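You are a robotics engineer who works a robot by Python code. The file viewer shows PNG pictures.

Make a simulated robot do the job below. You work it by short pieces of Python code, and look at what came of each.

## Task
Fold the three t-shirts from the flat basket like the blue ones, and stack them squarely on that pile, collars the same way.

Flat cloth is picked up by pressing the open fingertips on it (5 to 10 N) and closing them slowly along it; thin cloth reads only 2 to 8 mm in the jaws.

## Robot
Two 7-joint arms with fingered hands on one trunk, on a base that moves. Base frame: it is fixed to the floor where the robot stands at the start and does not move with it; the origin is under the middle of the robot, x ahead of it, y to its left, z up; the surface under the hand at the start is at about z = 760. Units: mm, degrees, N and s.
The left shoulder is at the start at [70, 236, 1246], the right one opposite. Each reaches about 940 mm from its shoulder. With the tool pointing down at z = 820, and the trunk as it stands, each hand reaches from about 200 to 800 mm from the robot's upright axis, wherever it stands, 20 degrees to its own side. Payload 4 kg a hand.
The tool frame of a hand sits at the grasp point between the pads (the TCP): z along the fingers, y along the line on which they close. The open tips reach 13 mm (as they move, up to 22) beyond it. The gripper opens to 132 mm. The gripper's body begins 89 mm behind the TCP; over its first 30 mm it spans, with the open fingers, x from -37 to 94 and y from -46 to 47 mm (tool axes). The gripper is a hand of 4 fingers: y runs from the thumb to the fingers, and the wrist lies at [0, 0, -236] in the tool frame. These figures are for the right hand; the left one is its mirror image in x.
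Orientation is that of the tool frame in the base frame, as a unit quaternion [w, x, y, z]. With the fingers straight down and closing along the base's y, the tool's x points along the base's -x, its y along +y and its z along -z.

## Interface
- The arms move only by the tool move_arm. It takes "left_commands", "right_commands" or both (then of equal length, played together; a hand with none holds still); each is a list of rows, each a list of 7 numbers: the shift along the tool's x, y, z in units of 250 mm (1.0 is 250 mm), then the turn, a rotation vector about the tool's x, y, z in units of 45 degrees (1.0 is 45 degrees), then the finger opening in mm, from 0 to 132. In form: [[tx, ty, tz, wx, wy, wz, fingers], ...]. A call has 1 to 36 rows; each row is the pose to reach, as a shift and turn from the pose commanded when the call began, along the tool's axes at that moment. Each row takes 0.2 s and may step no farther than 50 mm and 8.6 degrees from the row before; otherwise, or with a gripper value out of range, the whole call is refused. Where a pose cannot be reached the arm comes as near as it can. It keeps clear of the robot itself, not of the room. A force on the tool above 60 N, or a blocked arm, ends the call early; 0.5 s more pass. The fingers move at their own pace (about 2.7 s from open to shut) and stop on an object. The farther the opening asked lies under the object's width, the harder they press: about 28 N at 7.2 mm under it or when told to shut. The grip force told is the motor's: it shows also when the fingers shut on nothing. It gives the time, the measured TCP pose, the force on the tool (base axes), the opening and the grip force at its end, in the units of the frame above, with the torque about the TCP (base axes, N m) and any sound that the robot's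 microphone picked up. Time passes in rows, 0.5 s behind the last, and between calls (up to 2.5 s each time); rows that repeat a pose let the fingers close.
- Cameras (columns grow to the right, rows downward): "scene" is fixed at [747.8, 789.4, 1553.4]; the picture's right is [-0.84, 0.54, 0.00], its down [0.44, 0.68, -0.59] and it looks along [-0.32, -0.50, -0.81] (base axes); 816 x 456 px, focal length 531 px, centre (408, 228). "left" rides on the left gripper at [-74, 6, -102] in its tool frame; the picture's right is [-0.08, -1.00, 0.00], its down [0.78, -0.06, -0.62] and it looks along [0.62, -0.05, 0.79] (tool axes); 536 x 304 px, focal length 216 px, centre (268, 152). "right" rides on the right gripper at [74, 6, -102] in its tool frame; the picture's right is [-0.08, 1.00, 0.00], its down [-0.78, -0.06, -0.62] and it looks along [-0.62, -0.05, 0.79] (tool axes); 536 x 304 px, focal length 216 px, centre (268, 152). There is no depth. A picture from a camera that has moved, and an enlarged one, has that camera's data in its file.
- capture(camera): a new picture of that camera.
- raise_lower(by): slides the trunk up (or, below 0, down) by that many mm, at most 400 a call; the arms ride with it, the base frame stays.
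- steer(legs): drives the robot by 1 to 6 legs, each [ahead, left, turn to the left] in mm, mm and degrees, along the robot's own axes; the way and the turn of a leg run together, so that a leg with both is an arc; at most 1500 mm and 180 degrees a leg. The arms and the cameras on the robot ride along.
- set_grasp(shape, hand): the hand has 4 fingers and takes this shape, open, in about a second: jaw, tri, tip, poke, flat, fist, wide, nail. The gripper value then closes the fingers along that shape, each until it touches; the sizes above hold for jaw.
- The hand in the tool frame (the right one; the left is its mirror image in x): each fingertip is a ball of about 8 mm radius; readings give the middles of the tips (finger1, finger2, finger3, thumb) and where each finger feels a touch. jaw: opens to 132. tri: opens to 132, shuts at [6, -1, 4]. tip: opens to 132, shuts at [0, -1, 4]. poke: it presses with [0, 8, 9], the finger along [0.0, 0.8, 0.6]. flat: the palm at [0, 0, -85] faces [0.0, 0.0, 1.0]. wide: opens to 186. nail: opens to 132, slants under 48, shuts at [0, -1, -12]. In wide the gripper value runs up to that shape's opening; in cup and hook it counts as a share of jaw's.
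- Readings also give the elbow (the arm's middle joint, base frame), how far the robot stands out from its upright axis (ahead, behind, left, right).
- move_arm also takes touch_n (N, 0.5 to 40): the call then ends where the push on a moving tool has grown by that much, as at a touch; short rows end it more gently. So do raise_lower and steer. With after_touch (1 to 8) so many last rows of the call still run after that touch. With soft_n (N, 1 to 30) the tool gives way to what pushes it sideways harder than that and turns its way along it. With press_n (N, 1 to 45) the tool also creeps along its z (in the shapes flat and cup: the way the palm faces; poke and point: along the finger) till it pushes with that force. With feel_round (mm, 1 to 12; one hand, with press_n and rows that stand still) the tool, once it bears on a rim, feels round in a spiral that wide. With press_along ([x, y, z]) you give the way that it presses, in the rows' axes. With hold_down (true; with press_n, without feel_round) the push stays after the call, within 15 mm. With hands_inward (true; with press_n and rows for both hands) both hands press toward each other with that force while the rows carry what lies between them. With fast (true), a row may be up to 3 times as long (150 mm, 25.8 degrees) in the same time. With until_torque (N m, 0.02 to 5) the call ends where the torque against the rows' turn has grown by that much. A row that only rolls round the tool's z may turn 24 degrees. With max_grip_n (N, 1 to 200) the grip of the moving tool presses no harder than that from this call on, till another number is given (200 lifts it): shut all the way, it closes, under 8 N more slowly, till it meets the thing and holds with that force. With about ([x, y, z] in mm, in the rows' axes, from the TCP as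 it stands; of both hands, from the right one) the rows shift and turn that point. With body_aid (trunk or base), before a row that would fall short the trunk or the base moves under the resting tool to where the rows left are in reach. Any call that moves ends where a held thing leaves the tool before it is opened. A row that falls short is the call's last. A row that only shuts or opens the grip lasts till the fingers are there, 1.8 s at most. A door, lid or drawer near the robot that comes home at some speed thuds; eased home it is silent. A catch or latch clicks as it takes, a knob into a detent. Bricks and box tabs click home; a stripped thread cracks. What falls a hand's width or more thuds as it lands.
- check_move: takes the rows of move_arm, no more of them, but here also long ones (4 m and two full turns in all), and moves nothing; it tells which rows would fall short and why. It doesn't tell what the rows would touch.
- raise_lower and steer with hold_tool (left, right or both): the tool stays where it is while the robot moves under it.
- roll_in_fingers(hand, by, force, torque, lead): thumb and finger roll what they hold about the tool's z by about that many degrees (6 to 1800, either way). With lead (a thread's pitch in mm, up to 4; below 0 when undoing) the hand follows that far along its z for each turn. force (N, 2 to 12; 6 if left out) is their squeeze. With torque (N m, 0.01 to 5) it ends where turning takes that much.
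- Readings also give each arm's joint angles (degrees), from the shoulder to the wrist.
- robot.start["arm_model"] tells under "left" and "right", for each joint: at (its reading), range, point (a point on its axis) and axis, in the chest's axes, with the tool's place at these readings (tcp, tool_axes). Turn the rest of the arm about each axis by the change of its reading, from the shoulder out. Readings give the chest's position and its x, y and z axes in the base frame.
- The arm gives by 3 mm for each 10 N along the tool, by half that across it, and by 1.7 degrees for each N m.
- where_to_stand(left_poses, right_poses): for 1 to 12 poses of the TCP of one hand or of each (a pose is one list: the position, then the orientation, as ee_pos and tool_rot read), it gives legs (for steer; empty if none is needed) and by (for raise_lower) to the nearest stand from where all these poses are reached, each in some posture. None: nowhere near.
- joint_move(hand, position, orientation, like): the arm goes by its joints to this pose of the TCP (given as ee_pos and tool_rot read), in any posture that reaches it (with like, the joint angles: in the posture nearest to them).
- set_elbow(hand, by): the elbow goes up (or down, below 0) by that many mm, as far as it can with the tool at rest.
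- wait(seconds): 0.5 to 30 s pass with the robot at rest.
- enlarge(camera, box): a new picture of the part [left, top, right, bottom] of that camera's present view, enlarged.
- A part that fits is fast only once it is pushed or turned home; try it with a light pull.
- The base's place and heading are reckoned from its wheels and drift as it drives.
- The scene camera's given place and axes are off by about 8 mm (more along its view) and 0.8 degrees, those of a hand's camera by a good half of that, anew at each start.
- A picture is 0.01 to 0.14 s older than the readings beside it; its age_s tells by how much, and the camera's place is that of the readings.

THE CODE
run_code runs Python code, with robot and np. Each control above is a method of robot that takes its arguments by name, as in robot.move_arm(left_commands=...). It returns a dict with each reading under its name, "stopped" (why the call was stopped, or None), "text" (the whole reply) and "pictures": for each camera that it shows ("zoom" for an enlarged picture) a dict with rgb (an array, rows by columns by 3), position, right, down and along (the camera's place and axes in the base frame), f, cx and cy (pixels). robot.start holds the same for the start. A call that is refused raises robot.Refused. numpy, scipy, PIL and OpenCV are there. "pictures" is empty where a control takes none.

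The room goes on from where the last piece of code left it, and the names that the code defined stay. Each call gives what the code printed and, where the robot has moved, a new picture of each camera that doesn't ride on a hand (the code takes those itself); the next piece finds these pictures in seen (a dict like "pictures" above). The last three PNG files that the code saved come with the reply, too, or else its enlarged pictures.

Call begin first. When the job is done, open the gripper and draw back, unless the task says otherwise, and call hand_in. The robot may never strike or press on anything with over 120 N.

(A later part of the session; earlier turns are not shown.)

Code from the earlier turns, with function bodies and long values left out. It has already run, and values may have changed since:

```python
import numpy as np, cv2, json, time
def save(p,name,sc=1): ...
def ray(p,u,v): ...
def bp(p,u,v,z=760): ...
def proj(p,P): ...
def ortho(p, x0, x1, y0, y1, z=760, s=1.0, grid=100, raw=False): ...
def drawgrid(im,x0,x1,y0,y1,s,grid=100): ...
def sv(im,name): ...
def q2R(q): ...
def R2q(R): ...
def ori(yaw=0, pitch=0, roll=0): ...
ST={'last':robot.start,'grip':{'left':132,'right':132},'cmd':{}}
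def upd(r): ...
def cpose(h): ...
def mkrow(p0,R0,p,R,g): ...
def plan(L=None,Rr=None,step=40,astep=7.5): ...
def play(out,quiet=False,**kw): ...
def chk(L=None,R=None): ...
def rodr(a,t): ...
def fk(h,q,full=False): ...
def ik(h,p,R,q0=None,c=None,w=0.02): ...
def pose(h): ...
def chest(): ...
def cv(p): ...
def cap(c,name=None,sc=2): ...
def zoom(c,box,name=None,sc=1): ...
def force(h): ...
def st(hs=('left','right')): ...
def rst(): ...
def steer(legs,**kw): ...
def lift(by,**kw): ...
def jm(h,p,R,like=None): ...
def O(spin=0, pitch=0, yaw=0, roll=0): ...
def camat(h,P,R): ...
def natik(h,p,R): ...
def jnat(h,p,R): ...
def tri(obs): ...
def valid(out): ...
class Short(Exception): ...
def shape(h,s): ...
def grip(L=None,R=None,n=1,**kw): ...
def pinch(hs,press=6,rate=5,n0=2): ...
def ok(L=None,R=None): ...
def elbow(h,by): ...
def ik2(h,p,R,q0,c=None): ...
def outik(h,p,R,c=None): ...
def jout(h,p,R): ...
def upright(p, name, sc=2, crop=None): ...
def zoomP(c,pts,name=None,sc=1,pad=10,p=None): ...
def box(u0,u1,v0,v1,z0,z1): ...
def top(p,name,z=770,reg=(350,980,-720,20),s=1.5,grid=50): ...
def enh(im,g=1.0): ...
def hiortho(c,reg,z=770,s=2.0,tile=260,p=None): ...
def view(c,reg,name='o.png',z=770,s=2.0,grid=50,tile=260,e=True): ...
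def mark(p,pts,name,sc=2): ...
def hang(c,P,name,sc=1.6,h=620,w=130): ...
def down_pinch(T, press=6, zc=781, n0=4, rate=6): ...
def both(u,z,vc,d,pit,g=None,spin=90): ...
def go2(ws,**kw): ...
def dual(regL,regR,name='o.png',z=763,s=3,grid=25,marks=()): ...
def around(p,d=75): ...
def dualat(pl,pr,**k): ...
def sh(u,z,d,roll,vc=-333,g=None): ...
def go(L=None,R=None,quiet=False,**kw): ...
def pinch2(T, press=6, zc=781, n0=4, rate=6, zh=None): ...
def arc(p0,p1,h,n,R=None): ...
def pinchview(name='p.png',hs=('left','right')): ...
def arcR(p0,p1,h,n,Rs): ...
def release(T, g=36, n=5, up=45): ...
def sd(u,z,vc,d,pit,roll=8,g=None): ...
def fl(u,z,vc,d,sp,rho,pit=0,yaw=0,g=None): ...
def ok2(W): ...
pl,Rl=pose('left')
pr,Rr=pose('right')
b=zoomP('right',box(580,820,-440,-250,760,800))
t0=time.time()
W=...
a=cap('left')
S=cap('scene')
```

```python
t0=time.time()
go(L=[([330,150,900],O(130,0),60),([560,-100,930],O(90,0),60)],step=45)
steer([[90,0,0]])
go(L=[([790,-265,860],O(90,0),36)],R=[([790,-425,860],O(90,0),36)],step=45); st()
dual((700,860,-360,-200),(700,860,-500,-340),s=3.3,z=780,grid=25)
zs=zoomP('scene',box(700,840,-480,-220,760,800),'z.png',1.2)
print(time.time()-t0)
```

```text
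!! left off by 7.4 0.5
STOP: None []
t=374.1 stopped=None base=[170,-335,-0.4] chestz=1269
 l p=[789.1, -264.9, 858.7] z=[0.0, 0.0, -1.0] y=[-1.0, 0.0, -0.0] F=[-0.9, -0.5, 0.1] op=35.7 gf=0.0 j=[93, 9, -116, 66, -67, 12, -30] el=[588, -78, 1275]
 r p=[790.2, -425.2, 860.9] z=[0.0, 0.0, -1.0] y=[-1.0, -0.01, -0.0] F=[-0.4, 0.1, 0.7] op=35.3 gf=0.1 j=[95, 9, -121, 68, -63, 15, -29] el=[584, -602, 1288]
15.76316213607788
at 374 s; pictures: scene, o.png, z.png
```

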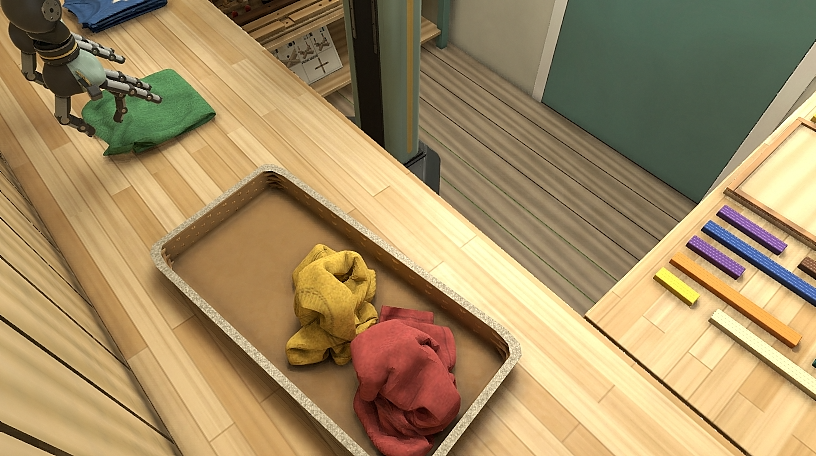

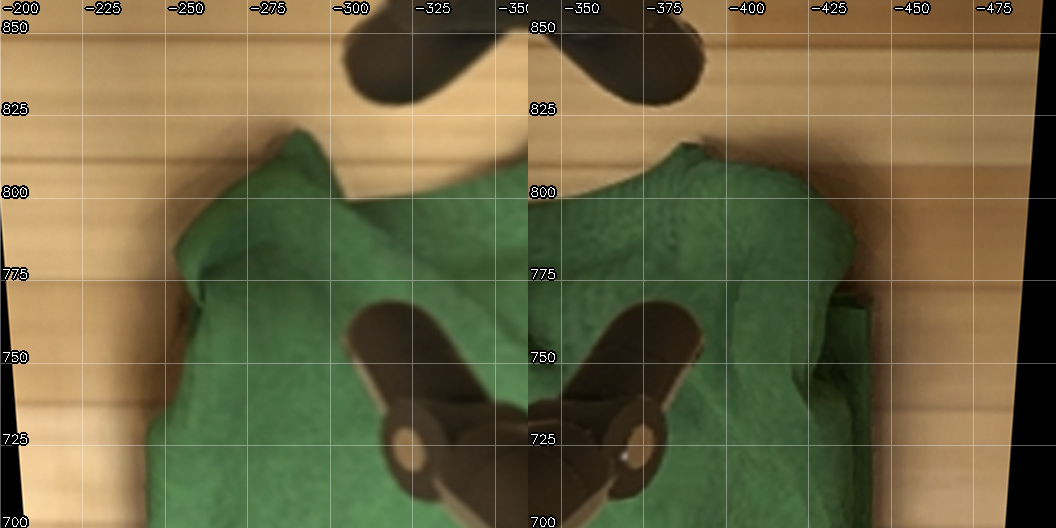

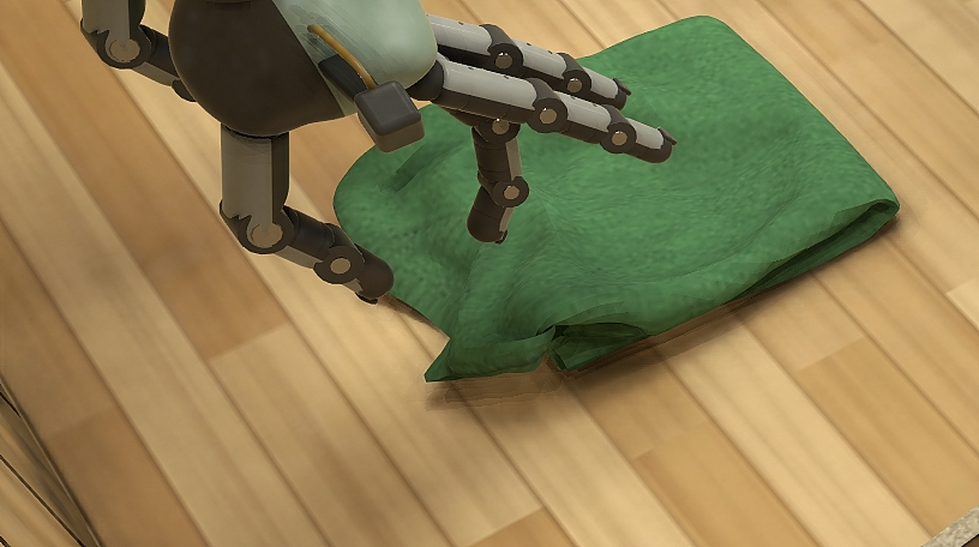

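```python
t0=time.time()
def te(u,z,vc,d,pit=0,roll=8,g=None): return ([u,vc+d/2,z],O(90,pit,0,roll=-roll),g),([u,vc-d/2,z],O(90,pit,0,roll=roll),g)
pinch2({'left':([799,-274],O(90,0,0,roll=-8),30,(0,0)),'right':([801,-410],O(90,0,0,roll=8),30,(0,0))},zh=825,zc=780,press=5)
go2([te(795,810,-342,136),te(770,850,-342,138,-10)],step=15); st()
zs=zoomP('scene',box(560,840,-480,-220,760,850),'z.png',1.2)
print(time.time()-t0)
```

```text
left pinched at [ 798.2 -273.7  774.9] op 8.8 F [-0.8  1.1  3.1]
right pinched at [ 794.7 -408.8  775.4] op 5.4 F [-1.3 -1.   4.6]
Traceback (most recent call last):
  File "code73", line 4, in <module>
    pinch2({'left':([799,-274],O(90,0,0,roll=-8),30,(0,0)),'right':([801,-410],O(90,0,0,roll=8),30,(0,0))},zh=825,zc=780,press=5)
    ~~~~~~^^^^^^^^^^^^^^^^^^^^^^^^^^^^^^^^^^^^^^^^^^^^^^^^^^^^^^^^^^^^^^^^^^^^^^^^^^^^^^^^^^^^^^^^^^^^^^^^^^^^^^^^^^^^^^^^^^^^^^^
  File "code50", line 14, in pinch2
    if r['stopped']: raise Short(r['stopped'])
                     ^^^^^^^^^^^^^^^^^^^^^^^^^
Short: stopped in row 11 (right hand): the force on the tool passed its limit at 85 N (the readings are from after the stop); the commanded pose is now the measured one
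at 381 s; hardest force stop 85 N; pictures: scene
```

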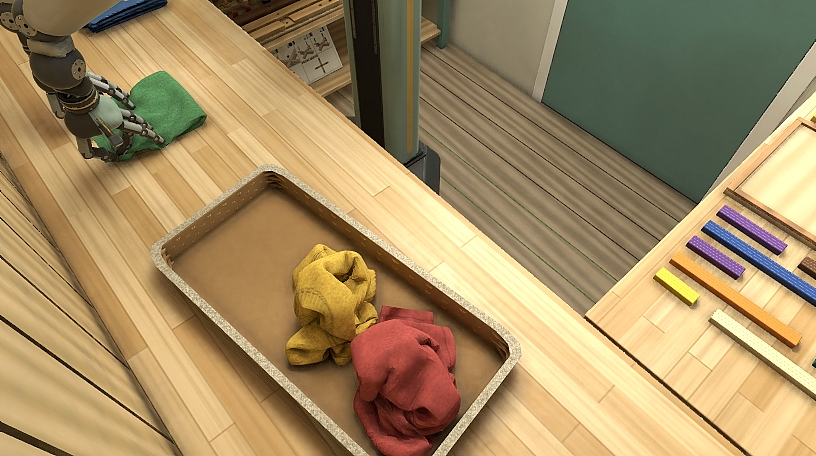

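```python
st(); r=ST['last']; print(r['left_fingertips'],r['right_fingertips'],r.get('left_touch'),r.get('right_touch'),r['right_ft_torque'])
pinchview()
zs=zoomP('scene',box(560,840,-480,-220,760,850),'z.png',1.3)
```

```text
t=380.9 stopped=stopped in row 11 (right hand): the force on the tool passed its limit at 85 N (the readings are from after the stop); the commanded pose is now the measured one base=[170,-335,-0.4] chestz=1268
 l p=[798.2, -273.7, 774.9] z=[-0.01, -0.13, -0.99] y=[-1.0, 0.0, 0.01] F=[-0.8, 1.1, 3.1] op=8.8 gf=27.7 j=[84, 8, -120, 55, -55, 17, -36] el=[585, -82, 1214]
 r p=[794.7, -408.8, 775.4] z=[-0.0, 0.14, -0.99] y=[-1.0, -0.0, 0.0] F=[-1.3, -1.0, 4.6] op=5.4 gf=28.4 j=[86, 8, -123, 58, -52, 18, -33] el=[584, -597, 1225]
[[-22.8, 84.2, 1.2], [0.3, 5.5, 1.3], [23.2, 80.4, 3.1], [0.1, -9.2, 2.0]] [[23.7, 87.8, -0.6], [0.4, 5.5, 3.3], [-23.1, 82.5, 1.9], [0.4, -8.3, 1.2]] None None [-0.09, 0.32, 0.09]
at 384 s; pictures: p.png, z.png
```

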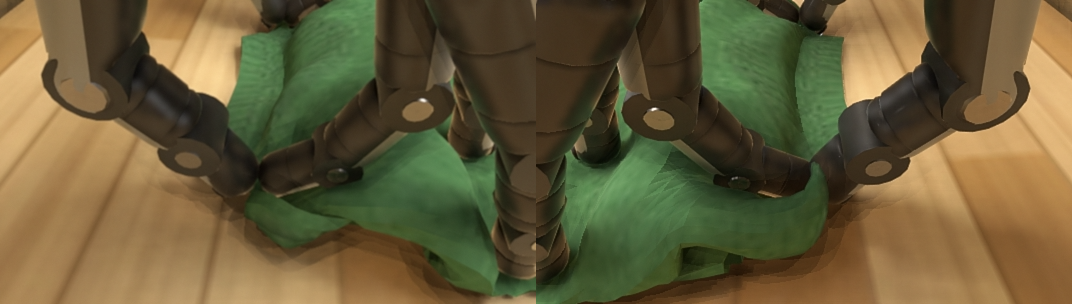

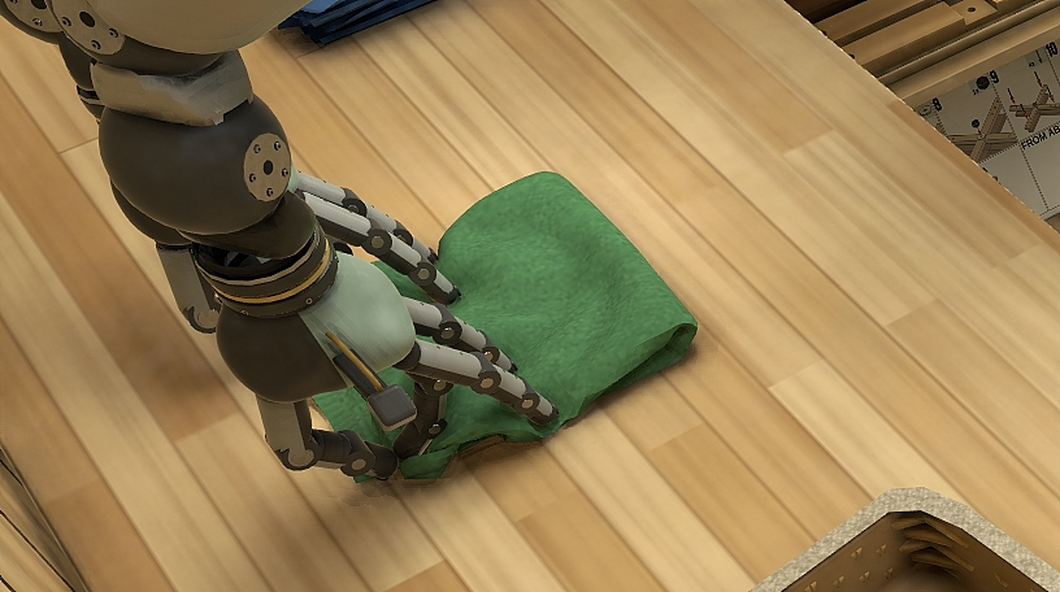

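```python
t0=time.time()
go2([te(796,810,-342,136),te(775,850,-342,138,0)],step=12); st()
zs=zoomP('scene',box(560,840,-480,-220,760,850),'z.png',1.2)
pinchview()
print(time.time()-t0)
```

```text
t=385.6 stopped=None base=[170,-335,-0.4] chestz=1268
 l p=[774.4, -272.2, 848.6] z=[-0.0, -0.14, -0.99] y=[-1.0, 0.0, 0.0] F=[0.1, 0.8, 0.1] op=7.0 gf=12.5 j=[92, 15, -114, 73, -60, 12, -30] el=[587, -36, 1265]
 r p=[775.4, -409.0, 849.2] z=[-0.0, 0.14, -0.99] y=[-1.0, -0.0, 0.0] F=[0.4, 0.0, -0.3] op=2.8 gf=12.4 j=[94, 15, -118, 74, -57, 15, -28] el=[582, -636, 1277]
63.485848903656006
at 387 s; pictures: scene, z.png, p.png
```

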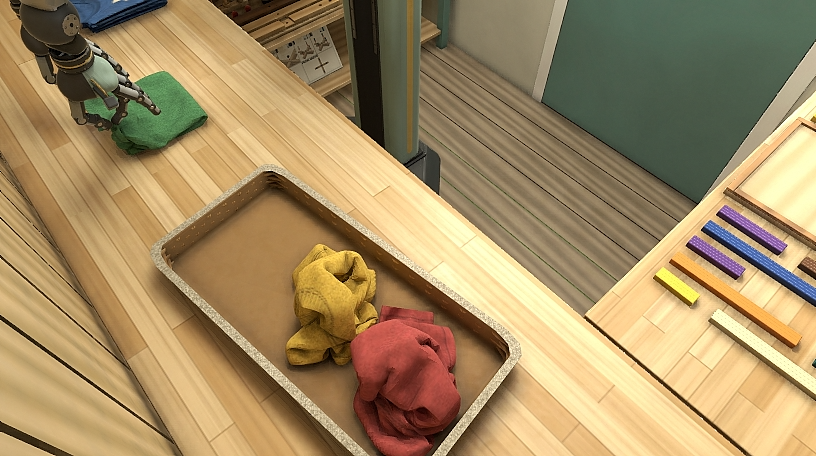

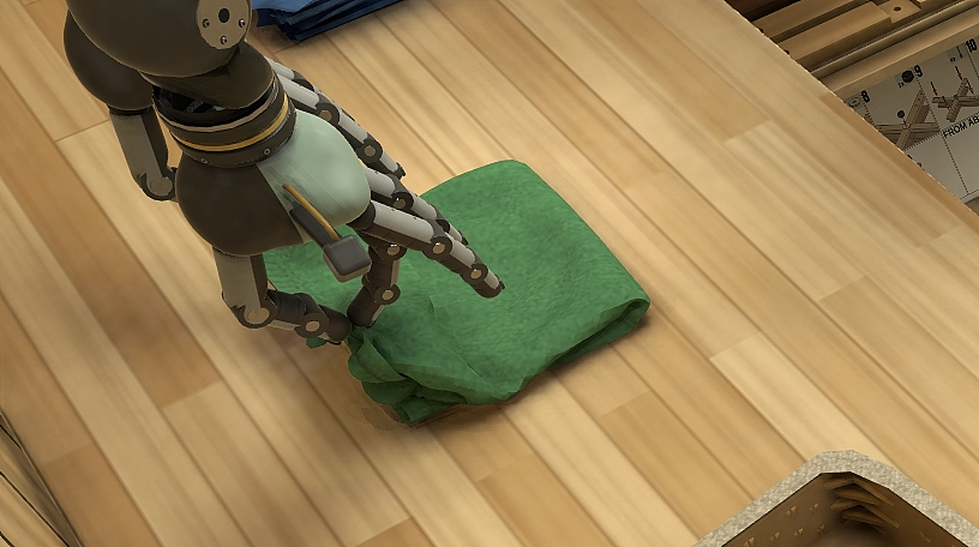

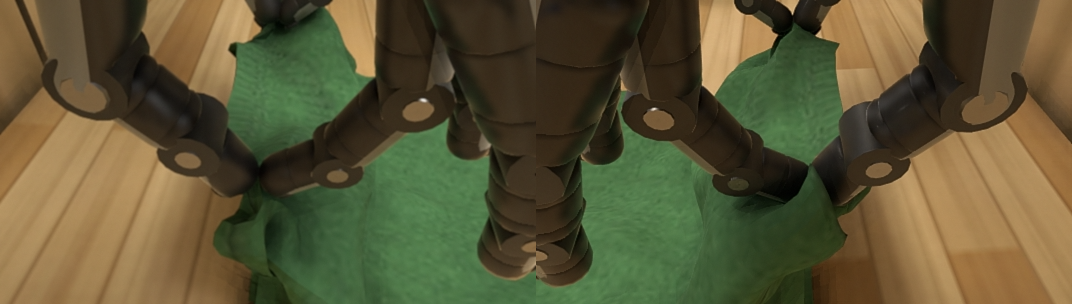

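```python
t0=time.time()
go2([te(730,900,-342,138),te(650,945,-342,140)],step=25)
steer([[-90,0,0]])
go2([te(500,910,-342,140),te(440,850,-342,140),te(410,805,-342,140)],step=25); st()
zs=zoomP('scene',box(360,800,-600,-150,760,780),'z.png',1.4)
pinchview()
print(time.time()-t0)
```

```text
t=397.3 stopped=None base=[83,-334,0.0] chestz=1259
 l p=[410.9, -270.0, 803.9] z=[-0.0, -0.14, -0.99] y=[-1.0, 0.0, 0.0] F=[0.0, -0.5, -0.1] op=7.0 gf=12.1 j=[84, 27, -116, 126, -61, -21, 4] el=[471, 30, 1216]
 r p=[409.9, -411.8, 802.7] z=[-0.0, 0.14, -0.99] y=[-1.0, -0.0, 0.0] F=[0.3, 0.1, 0.0] op=2.6 gf=13.0 j=[88, 27, -120, 127, -57, -20, 3] el=[470, -708, 1233]
159.68289136886597
at 398 s; pictures: scene, z.png, p.png
```

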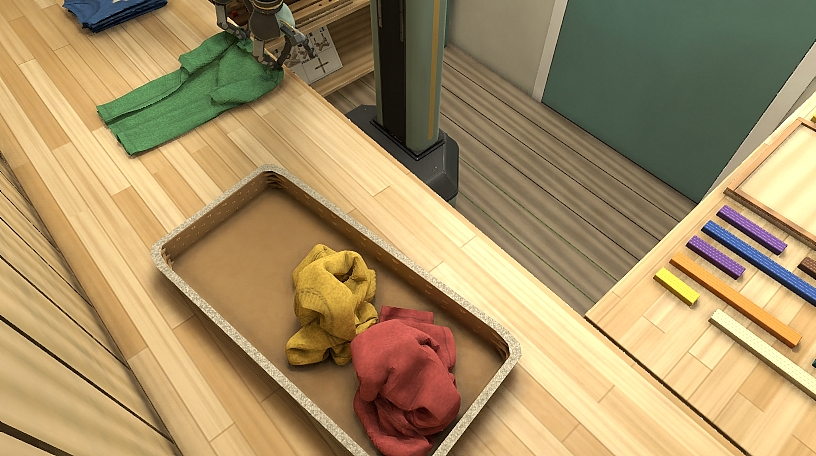

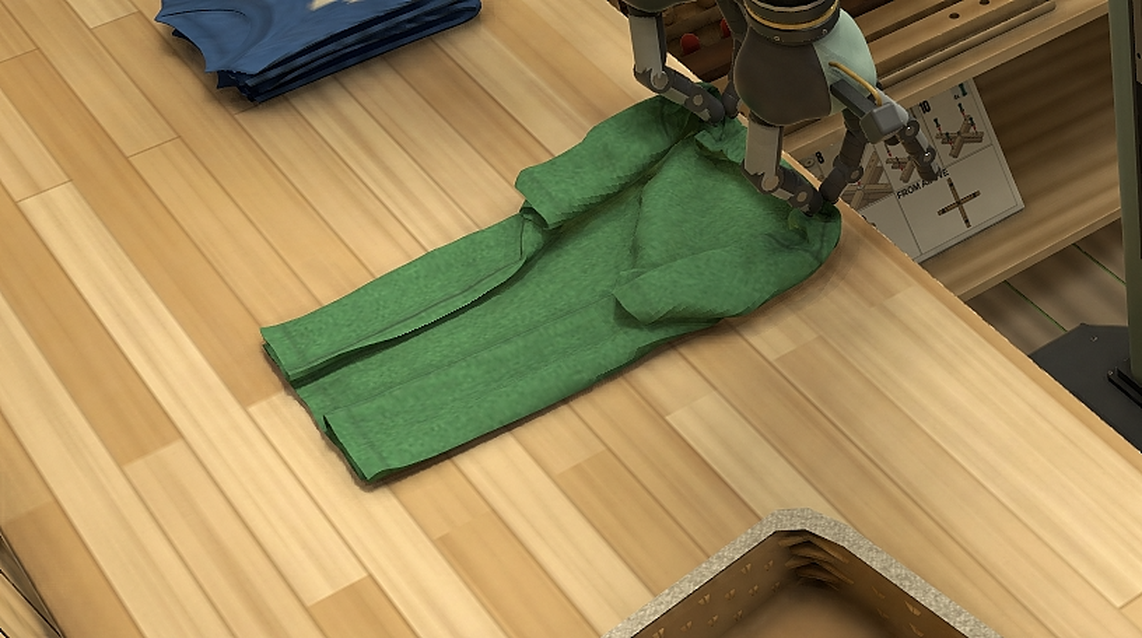

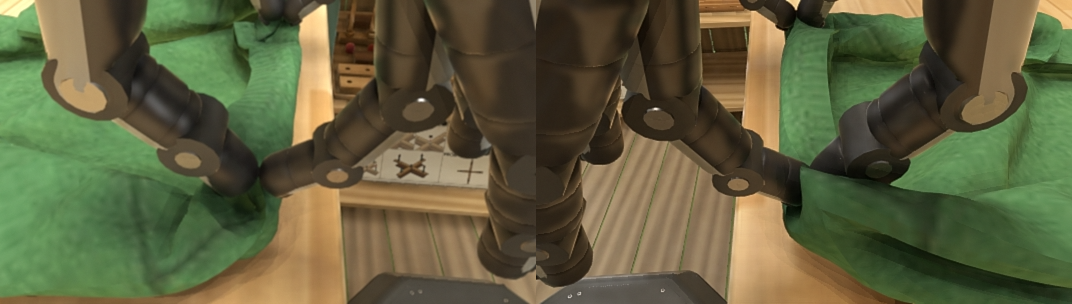

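```python
t0=time.time()
go2([te(398,783,-342,140)],step=10)
release({'left':(-18,0),'right':(-18,0)},g=30,up=40)
go(L=[([520,-120,930],O(90,0),100)],R=[([430,-400,900],O(60,0),100),([450,-340,900],O(0,0),132)],step=45); st()
view('right',(340,640,-480,-200),s=3,z=772,grid=25,tile=300)
zs=zoomP('scene',box(360,800,-600,-150,760,780),'z.png',1.4)
print(time.time()-t0)
```

```text
t=404.5 stopped=None base=[83,-334,0.0] chestz=1262
 l p=[521.9, -118.0, 929.9] z=[-0.0, -0.0, -1.0] y=[-1.0, -0.0, 0.0] F=[0.2, -0.2, 0.2] op=100.0 gf=0.0 j=[107, 46, -116, 122, -73, 3, -16] el=[405, 130, 1329]
 r p=[429.8, -401.5, 900.7] z=[0.0, -0.0, -1.0] y=[-0.87, 0.5, -0.0] F=[-0.1, 0.7, -0.7] op=98.5 gf=0.1 j=[100, 20, -110, 129, -72, -3, 47] el=[483, -663, 1308]
39.10859656333923
at 405 s; pictures: scene, o.png, z.png
```

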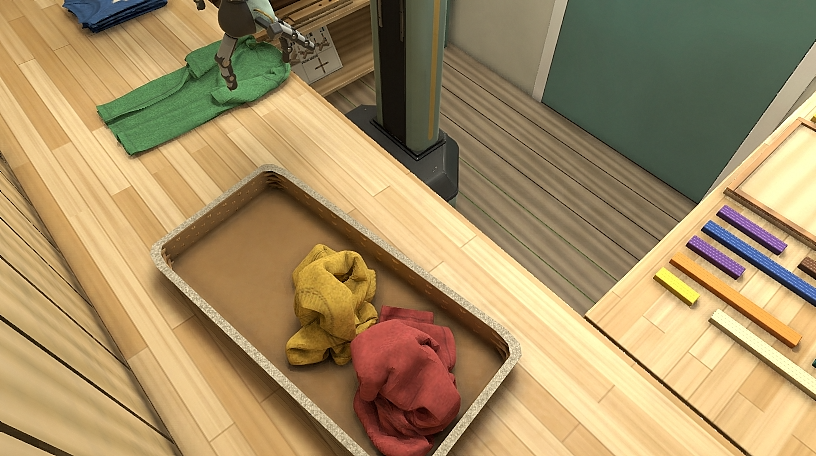

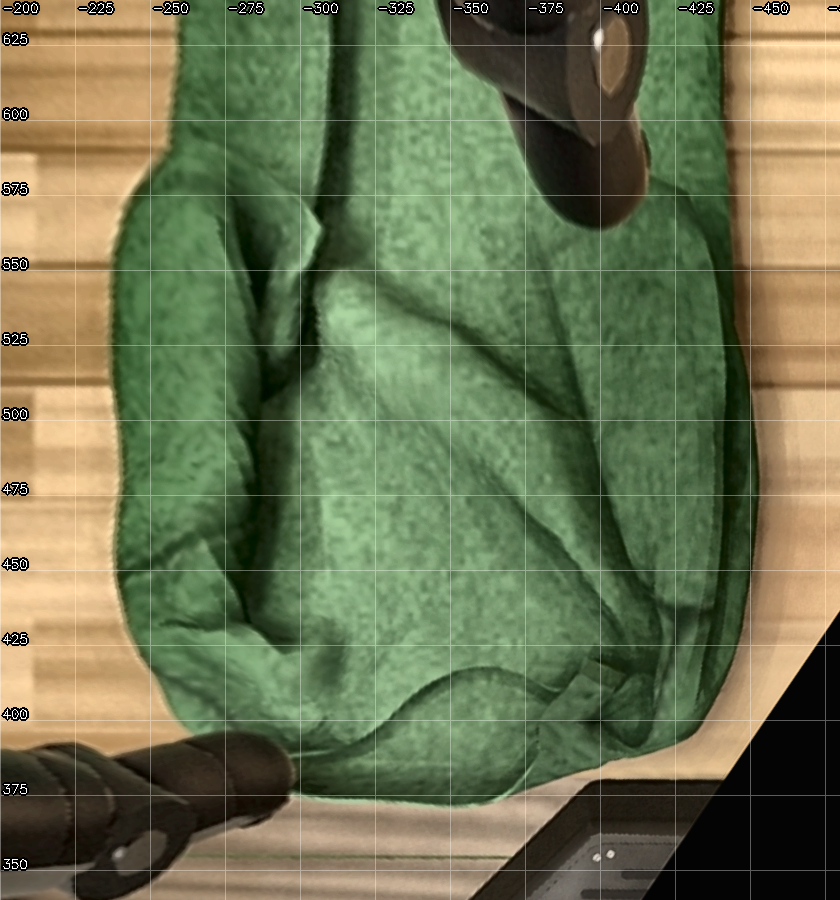

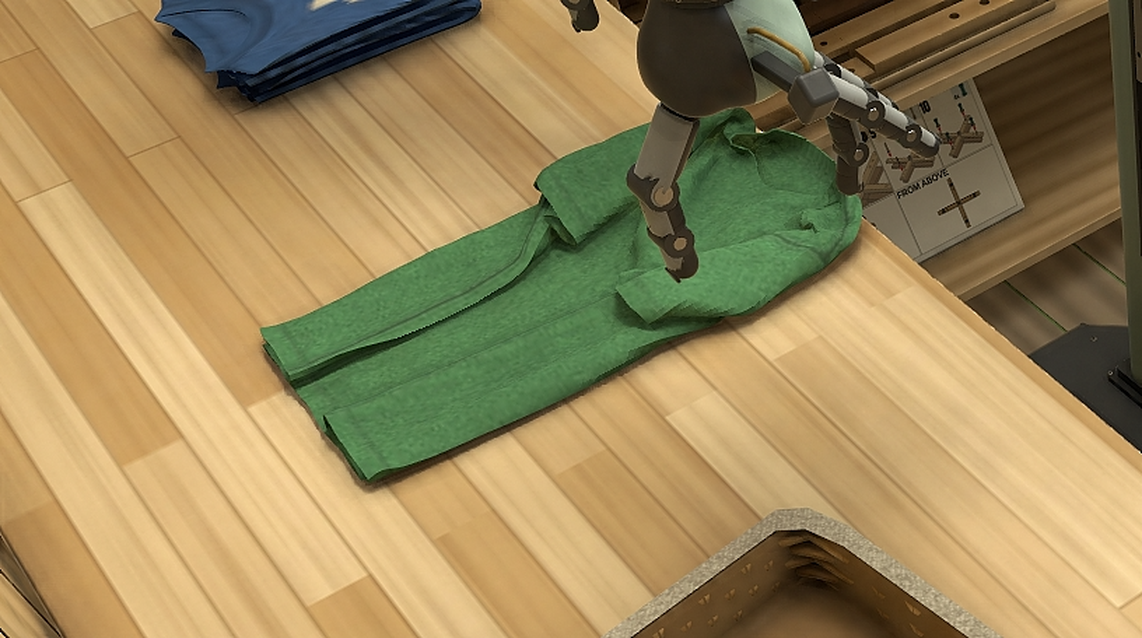

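```python
t0=time.time()
go(L=[([480,-200,900],O(30,0),44),([446,-262,850],O(0,0,0,roll=-4),44)],R=[([460,-450,900],O(130,0),44),([436,-430,850],O(180,0,0,roll=4),44)],step=45); st()
dual((360,520,-340,-180),(360,520,-510,-350),s=3.3,z=782,grid=25)
print(time.time()-t0)
```

```text
t=408.9 stopped=None base=[83,-334,0.0] chestz=1255
 l p=[447.4, -259.7, 849.5] z=[0.0, -0.07, -1.0] y=[0.0, 1.0, -0.07] F=[-0.2, -0.2, 0.5] op=44.2 gf=0.0 j=[99, 24, -120, 126, -60, -9, -82] el=[482, 10, 1292]
 r p=[436.8, -430.8, 849.8] z=[-0.0, 0.07, -1.0] y=[-0.0, -1.0, -0.07] F=[-0.2, 0.3, 0.0] op=43.8 gf=0.0 j=[100, 26, -122, 129, -59, -10, -82] el=[475, -699, 1297]
5.763019561767578
at 409 s; pictures: scene, o.png
```

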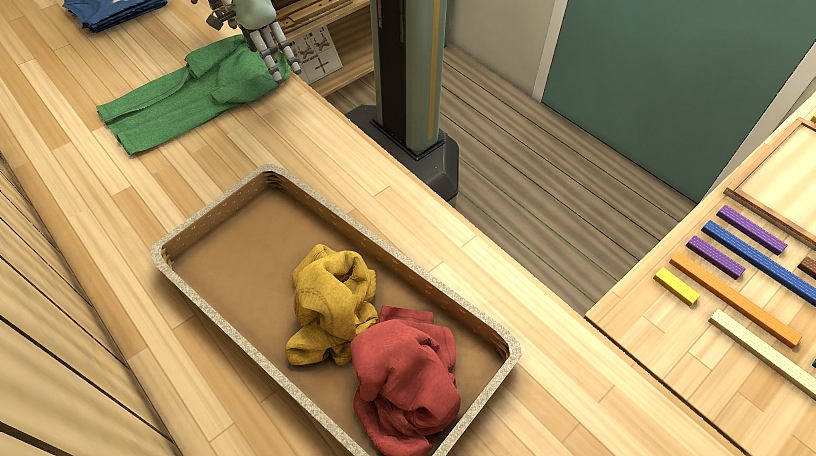

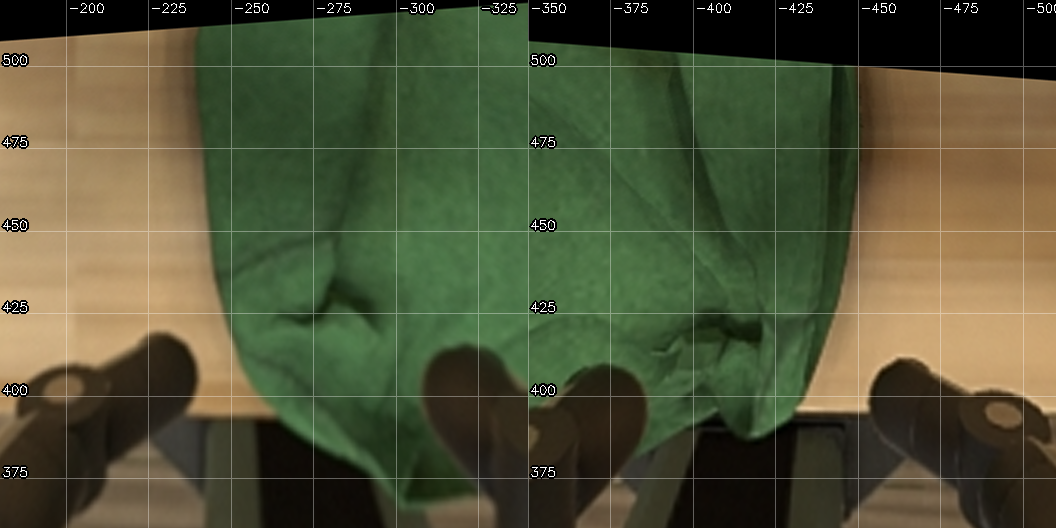

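```python
t0=time.time()
def close(hs,n=None,rate=7,gn=10):
    g0=max(ST['grip'][h] for h in hs); n=n or int(np.ceil(g0/rate))
    out={h:[(*cpose(h),ST['grip'][h]*(1-(i+1)/n)) for i in range(n)]+[(*cpose(h),0)]*3 for h in hs}
    r=play(out,quiet=True,max_grip_n=gn)
    for h in hs: print(h,np.round(pose(h)[0],1),'op',r[h+'_opening'],'gf',r[h+'_gripper_force'],'F',np.round(force(h),1),np.round(r[h+'_fingertips']).tolist())
    if r['stopped']: raise Short(r['stopped'])
    return r
go(L=[([446,-272,820],None,38),([446,-272,785],None,38)],R=[([436,-422,820],None,38),([436,-422,785],None,38)],step=15); st()
close(['left','right'])
go(L=[([446,-270,820],None),([460,-245,870],O(45,0))],R=[([436,-424,820],None),([460,-440,870],O(135,0))],step=20); st()
zs=zoomP('scene',box(360,800,-600,-150,760,880),'z.png',1.3)
pinchview()
print(time.time()-t0)
```

```text
t=410.4 stopped=None base=[83,-334,0.0] chestz=1255
 l p=[447.6, -270.4, 783.5] z=[0.0, -0.07, -1.0] y=[-0.0, 1.0, -0.07] F=[-0.4, 0.4, 0.1] op=38.2 gf=0.2 j=[91, 20, -123, 118, -56, -15, -87] el=[487, -7, 1240]
 r p=[437.2, -421.9, 784.3] z=[-0.0, 0.07, -1.0] y=[-0.0, -1.0, -0.07] F=[-0.5, 0.2, -0.2] op=38.4 gf=0.2 j=[91, 22, -125, 121, -55, -16, -87] el=[481, -681, 1245]
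left [ 447.5 -270.5  783.9] op 10.1 gf 10.0 F [0.4 1.1 0.3] [[-23.0, 77.0, 4.0], [0.0, 6.0, 2.0], [22.0, 86.0, -1.0], [0.0, -12.0, 2.0]]
right [ 437.  -422.   784.6] op 9.0 gf 9.8 F [-0.2 -0.2  0.6] [[23.0, 88.0, -0.0], [1.0, 5.0, 2.0], [-22.0, 78.0, 4.0], [0.0, -13.0, 2.0]]
t=416.4 stopped=None base=[83,-334,0.0] chestz=1255
 l p=[460.9, -244.6, 869.6] z=[0.0, 0.0, -1.0] y=[-0.71, 0.71, -0.0] F=[-0.4, -0.7, 0.0] op=9.3 gf=10.3 j=[100, 24, -116, 125, -67, -5, -37] el=[478, 13, 1294]
 r p=[461.4, -439.9, 868.7] z=[-0.0, -0.0, -1.0] y=[-0.71, -0.71, 0.0] F=[-0.3, -0.5, -0.3] op=7.3 gf=10.3 j=[100, 25, -116, 125, -67, -5, -38] el=[471, -695, 1298]
61.56096029281616
at 417 s; pictures: scene, z.png, p.png
```

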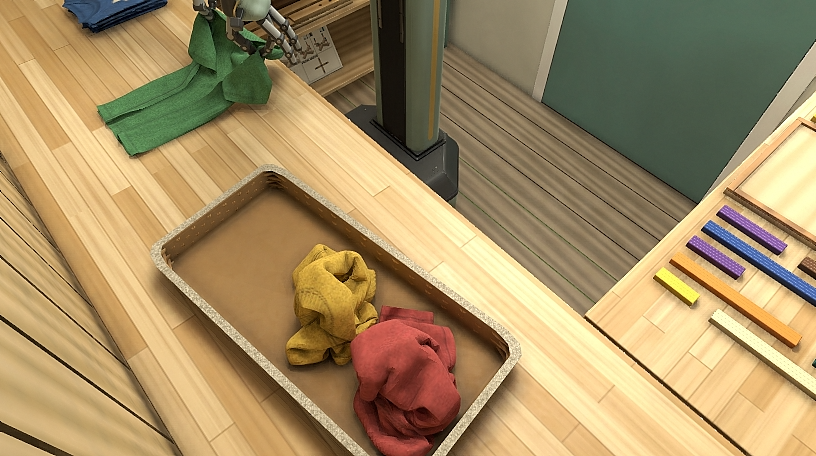

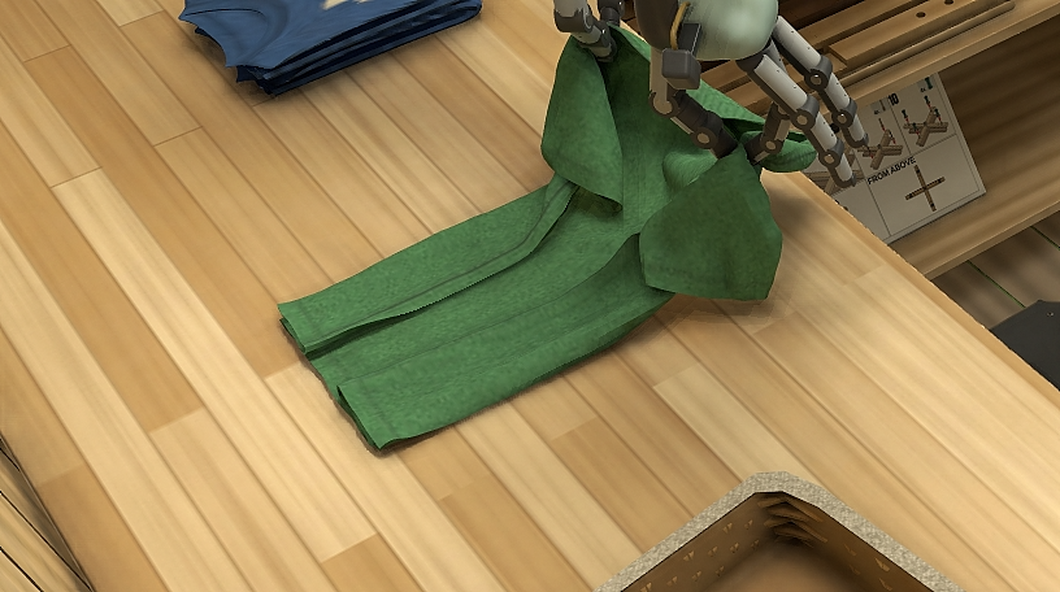

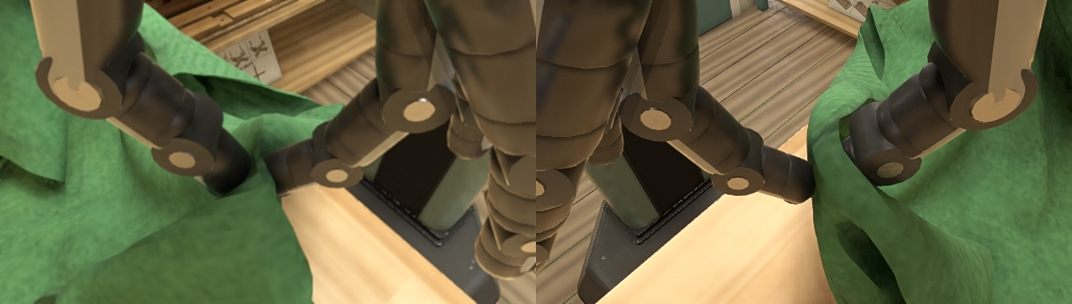

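```python
t0=time.time()
go2([both(560,1000,-340,205,-10),both(680,1100,-340,210,-30)],step=35)
lift(130)
r=go2([both(680,1230,-340,275,-30)],step=4,touch_n=2.5,quiet=True); st()
zs=zoomP('scene',box(600,760,-560,-150,760,1050),'z.png',1.3)
upright(cap('left'),'left.png',1.4); upright(cap('right'),'right.png',1.4)
print(time.time()-t0)
```

```text
t=425.5 stopped=None base=[83,-334,0.0] chestz=1383
 l p=[678.5, -203.1, 1231.5] z=[0.5, 0.0, -0.87] y=[-0.87, 0.0, -0.5] F=[-0.3, -1.6, -0.5] op=8.5 gf=10.2 j=[126, 31, -113, 113, -70, -3, -9] el=[409, 53, 1560]
 r p=[680.3, -477.7, 1232.5] z=[0.51, 0.0, -0.86] y=[-0.86, 0.0, -0.51] F=[1.2, 2.4, -0.6] op=7.2 gf=10.0 j=[127, 31, -114, 113, -68, -3, -10] el=[405, -728, 1563]
55.06333541870117
at 426 s; pictures: scene, z.png, left.png, right.png
```

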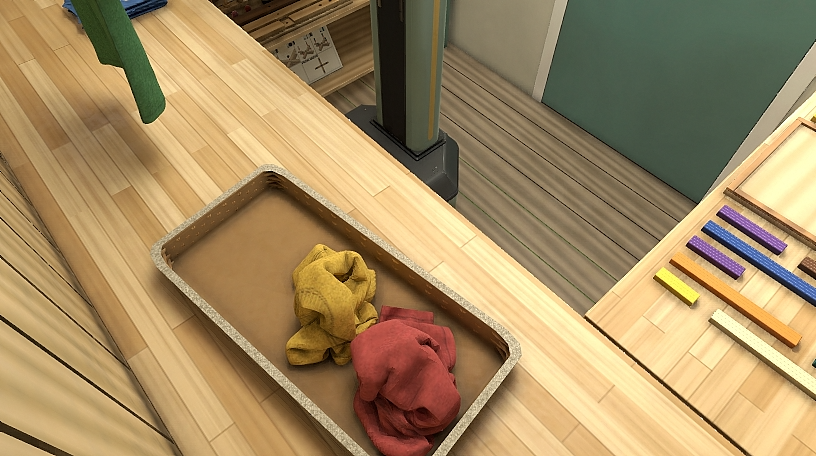

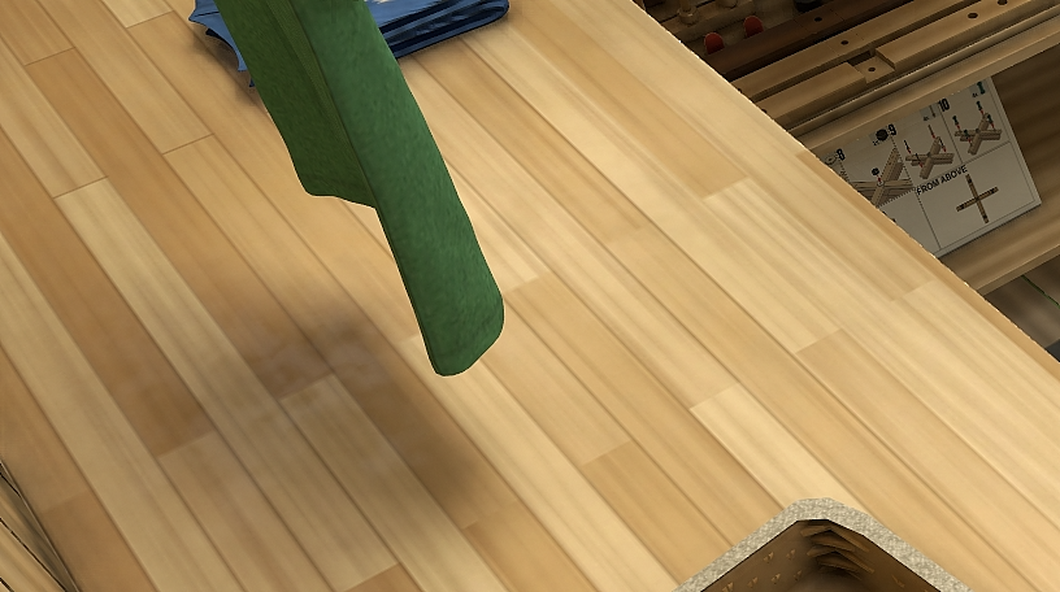

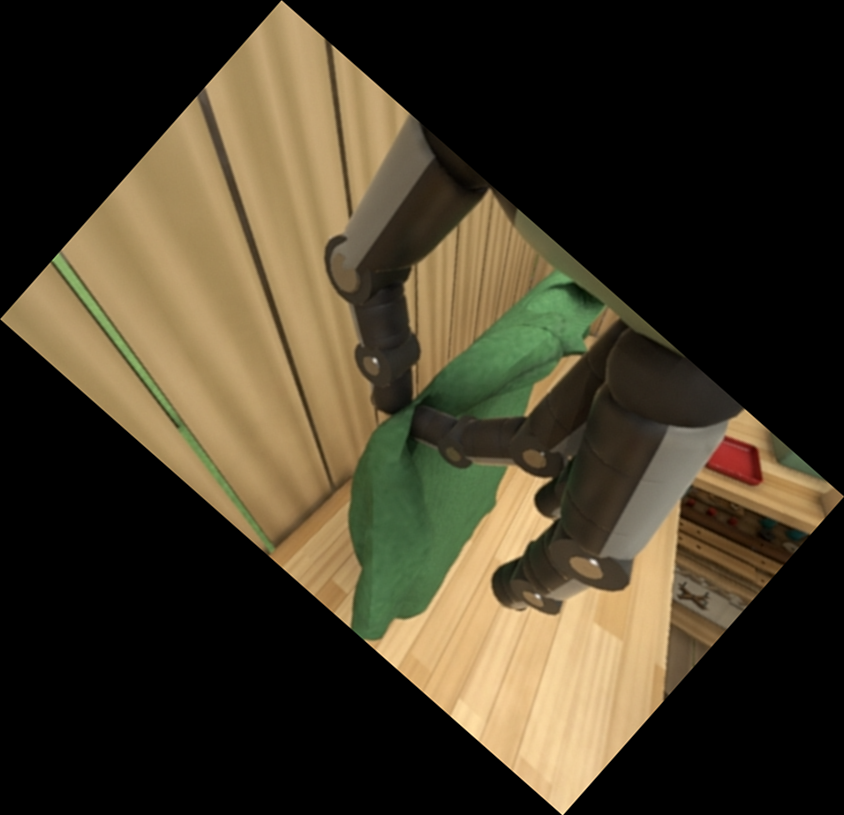

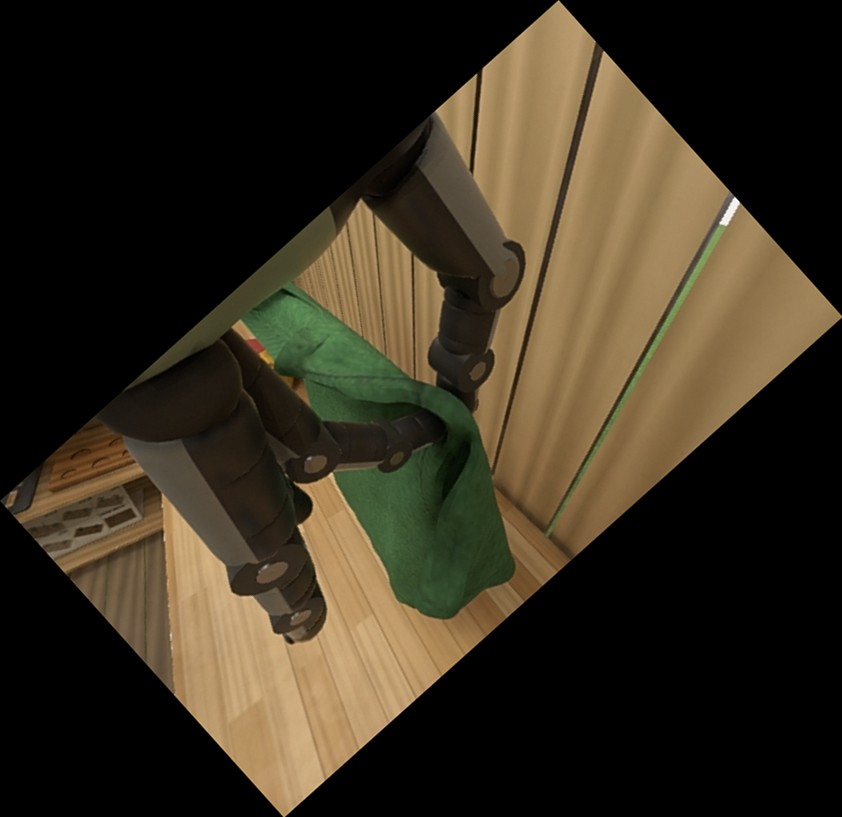

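```python
t0=time.time()
go2([both(890,1290,-340,272,-50)],step=35)
lift(-140)
go2([both(850,1080,-340,272,-42),both(750,960,-340,272,-28),both(620,860,-340,272,-10),both(520,830,-340,272,0)],step=28); st()
zs=zoomP('scene',box(400,900,-600,-100,760,800),'z.png',1.4)
upright(cap('left'),'left.png',1.4); upright(cap('right'),'right.png',1.4)
print(time.time()-t0)
```

```text
t=435.9 stopped=None base=[83,-334,0.0] chestz=1243
 l p=[520.4, -205.2, 829.6] z=[-0.0, -0.0, -1.0] y=[-1.0, -0.0, 0.0] F=[0.3, -0.8, 0.6] op=7.0 gf=10.2 j=[99, 29, -121, 115, -62, -3, -7] el=[470, 40, 1280]
 r p=[521.7, -477.1, 824.9] z=[0.0, 0.0, -1.0] y=[-1.0, -0.0, -0.0] F=[-0.3, 0.9, 0.0] op=7.1 gf=9.6 j=[100, 28, -124, 115, -60, -4, -8] el=[466, -714, 1284]
62.78427815437317
at 436 s; pictures: scene, z.png, left.png, right.png
```

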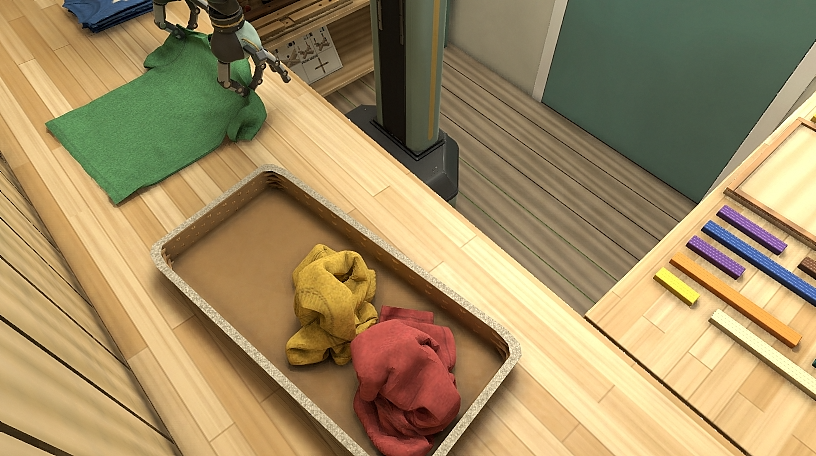

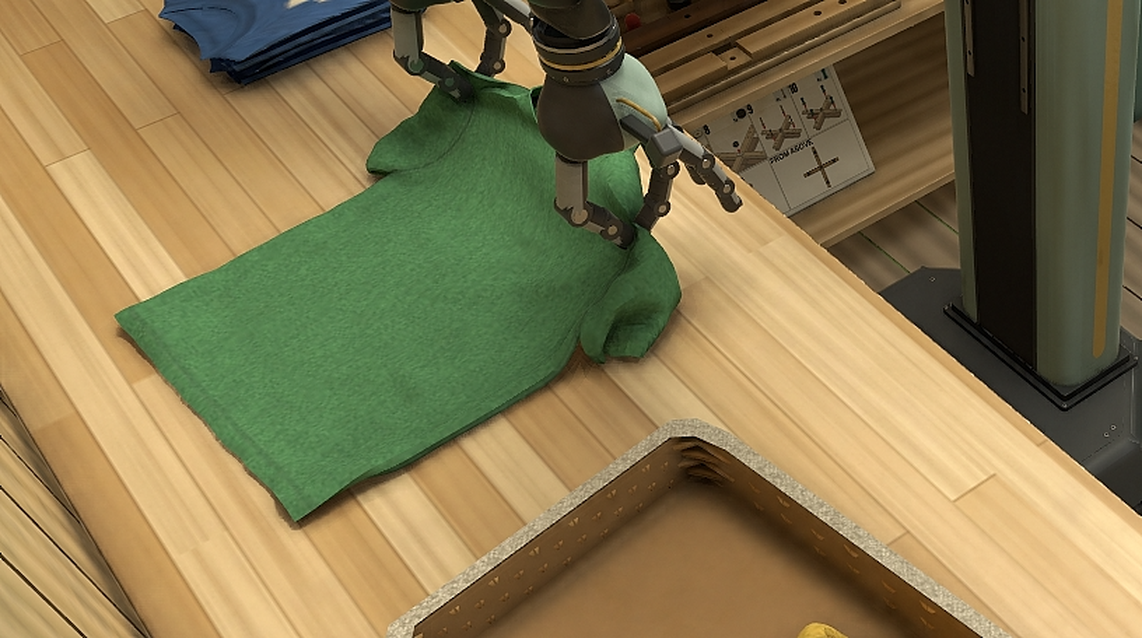

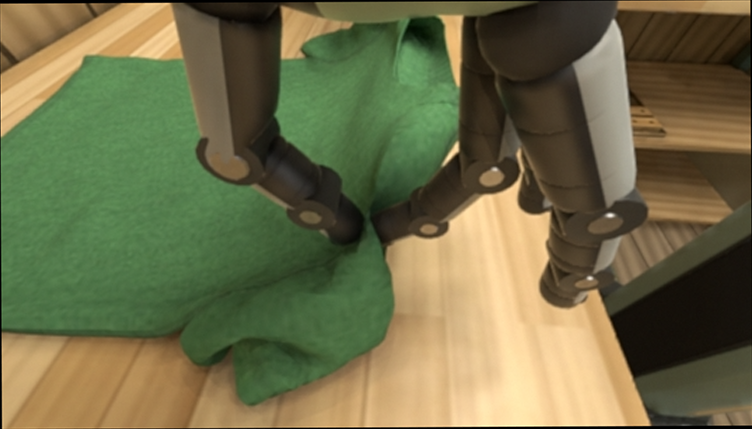

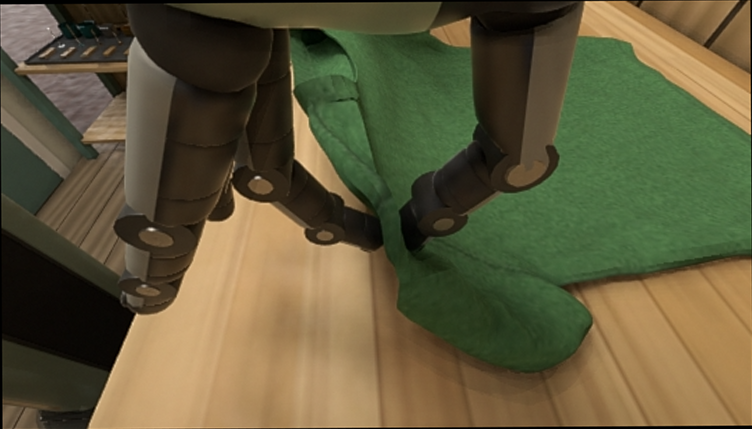

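```python
t0=time.time()
go(L=[([505,-205,825],O(90,0)),([480,-235,787],O(90,0)),([455,-205,783],O(90,0)),([447,-204,781],O(90,0))],
   R=[([505,-475,845],O(90,0)),([480,-500,835],O(90,0)),([455,-470,787],O(90,0)),([447,-474,781],O(90,0))],step=12)
release({'left':(-14,0),'right':(-14,0)},g=36,up=40)
go2([sh(490,900,420,0,vc=-340,g=100)],step=40); st()
dual((370,630,-340,-60),(370,630,-620,-340),s=2.0,z=766,grid=50)
zs=zoomP('scene',box(380,840,-600,-100,760,780),'z.png',1.4)
print(time.time()-t0)
```

```text
t=443.5 stopped=None base=[83,-334,0.0] chestz=1236
 l p=[487.0, -131.1, 899.4] z=[-0.0, -0.0, -1.0] y=[-1.0, -0.0, 0.0] F=[0.2, 0.4, 0.3] op=91.9 gf=0.1 j=[112, 44, -122, 129, -67, 2, -9] el=[406, 120, 1324]
 r p=[489.8, -551.8, 896.1] z=[0.0, 0.0, -1.0] y=[-1.0, -0.01, -0.0] F=[-0.4, 0.2, -1.0] op=90.6 gf=0.0 j=[113, 44, -124, 128, -66, 2, -11] el=[401, -798, 1322]
42.93726706504822
at 444 s; pictures: scene, o.png, z.png
```

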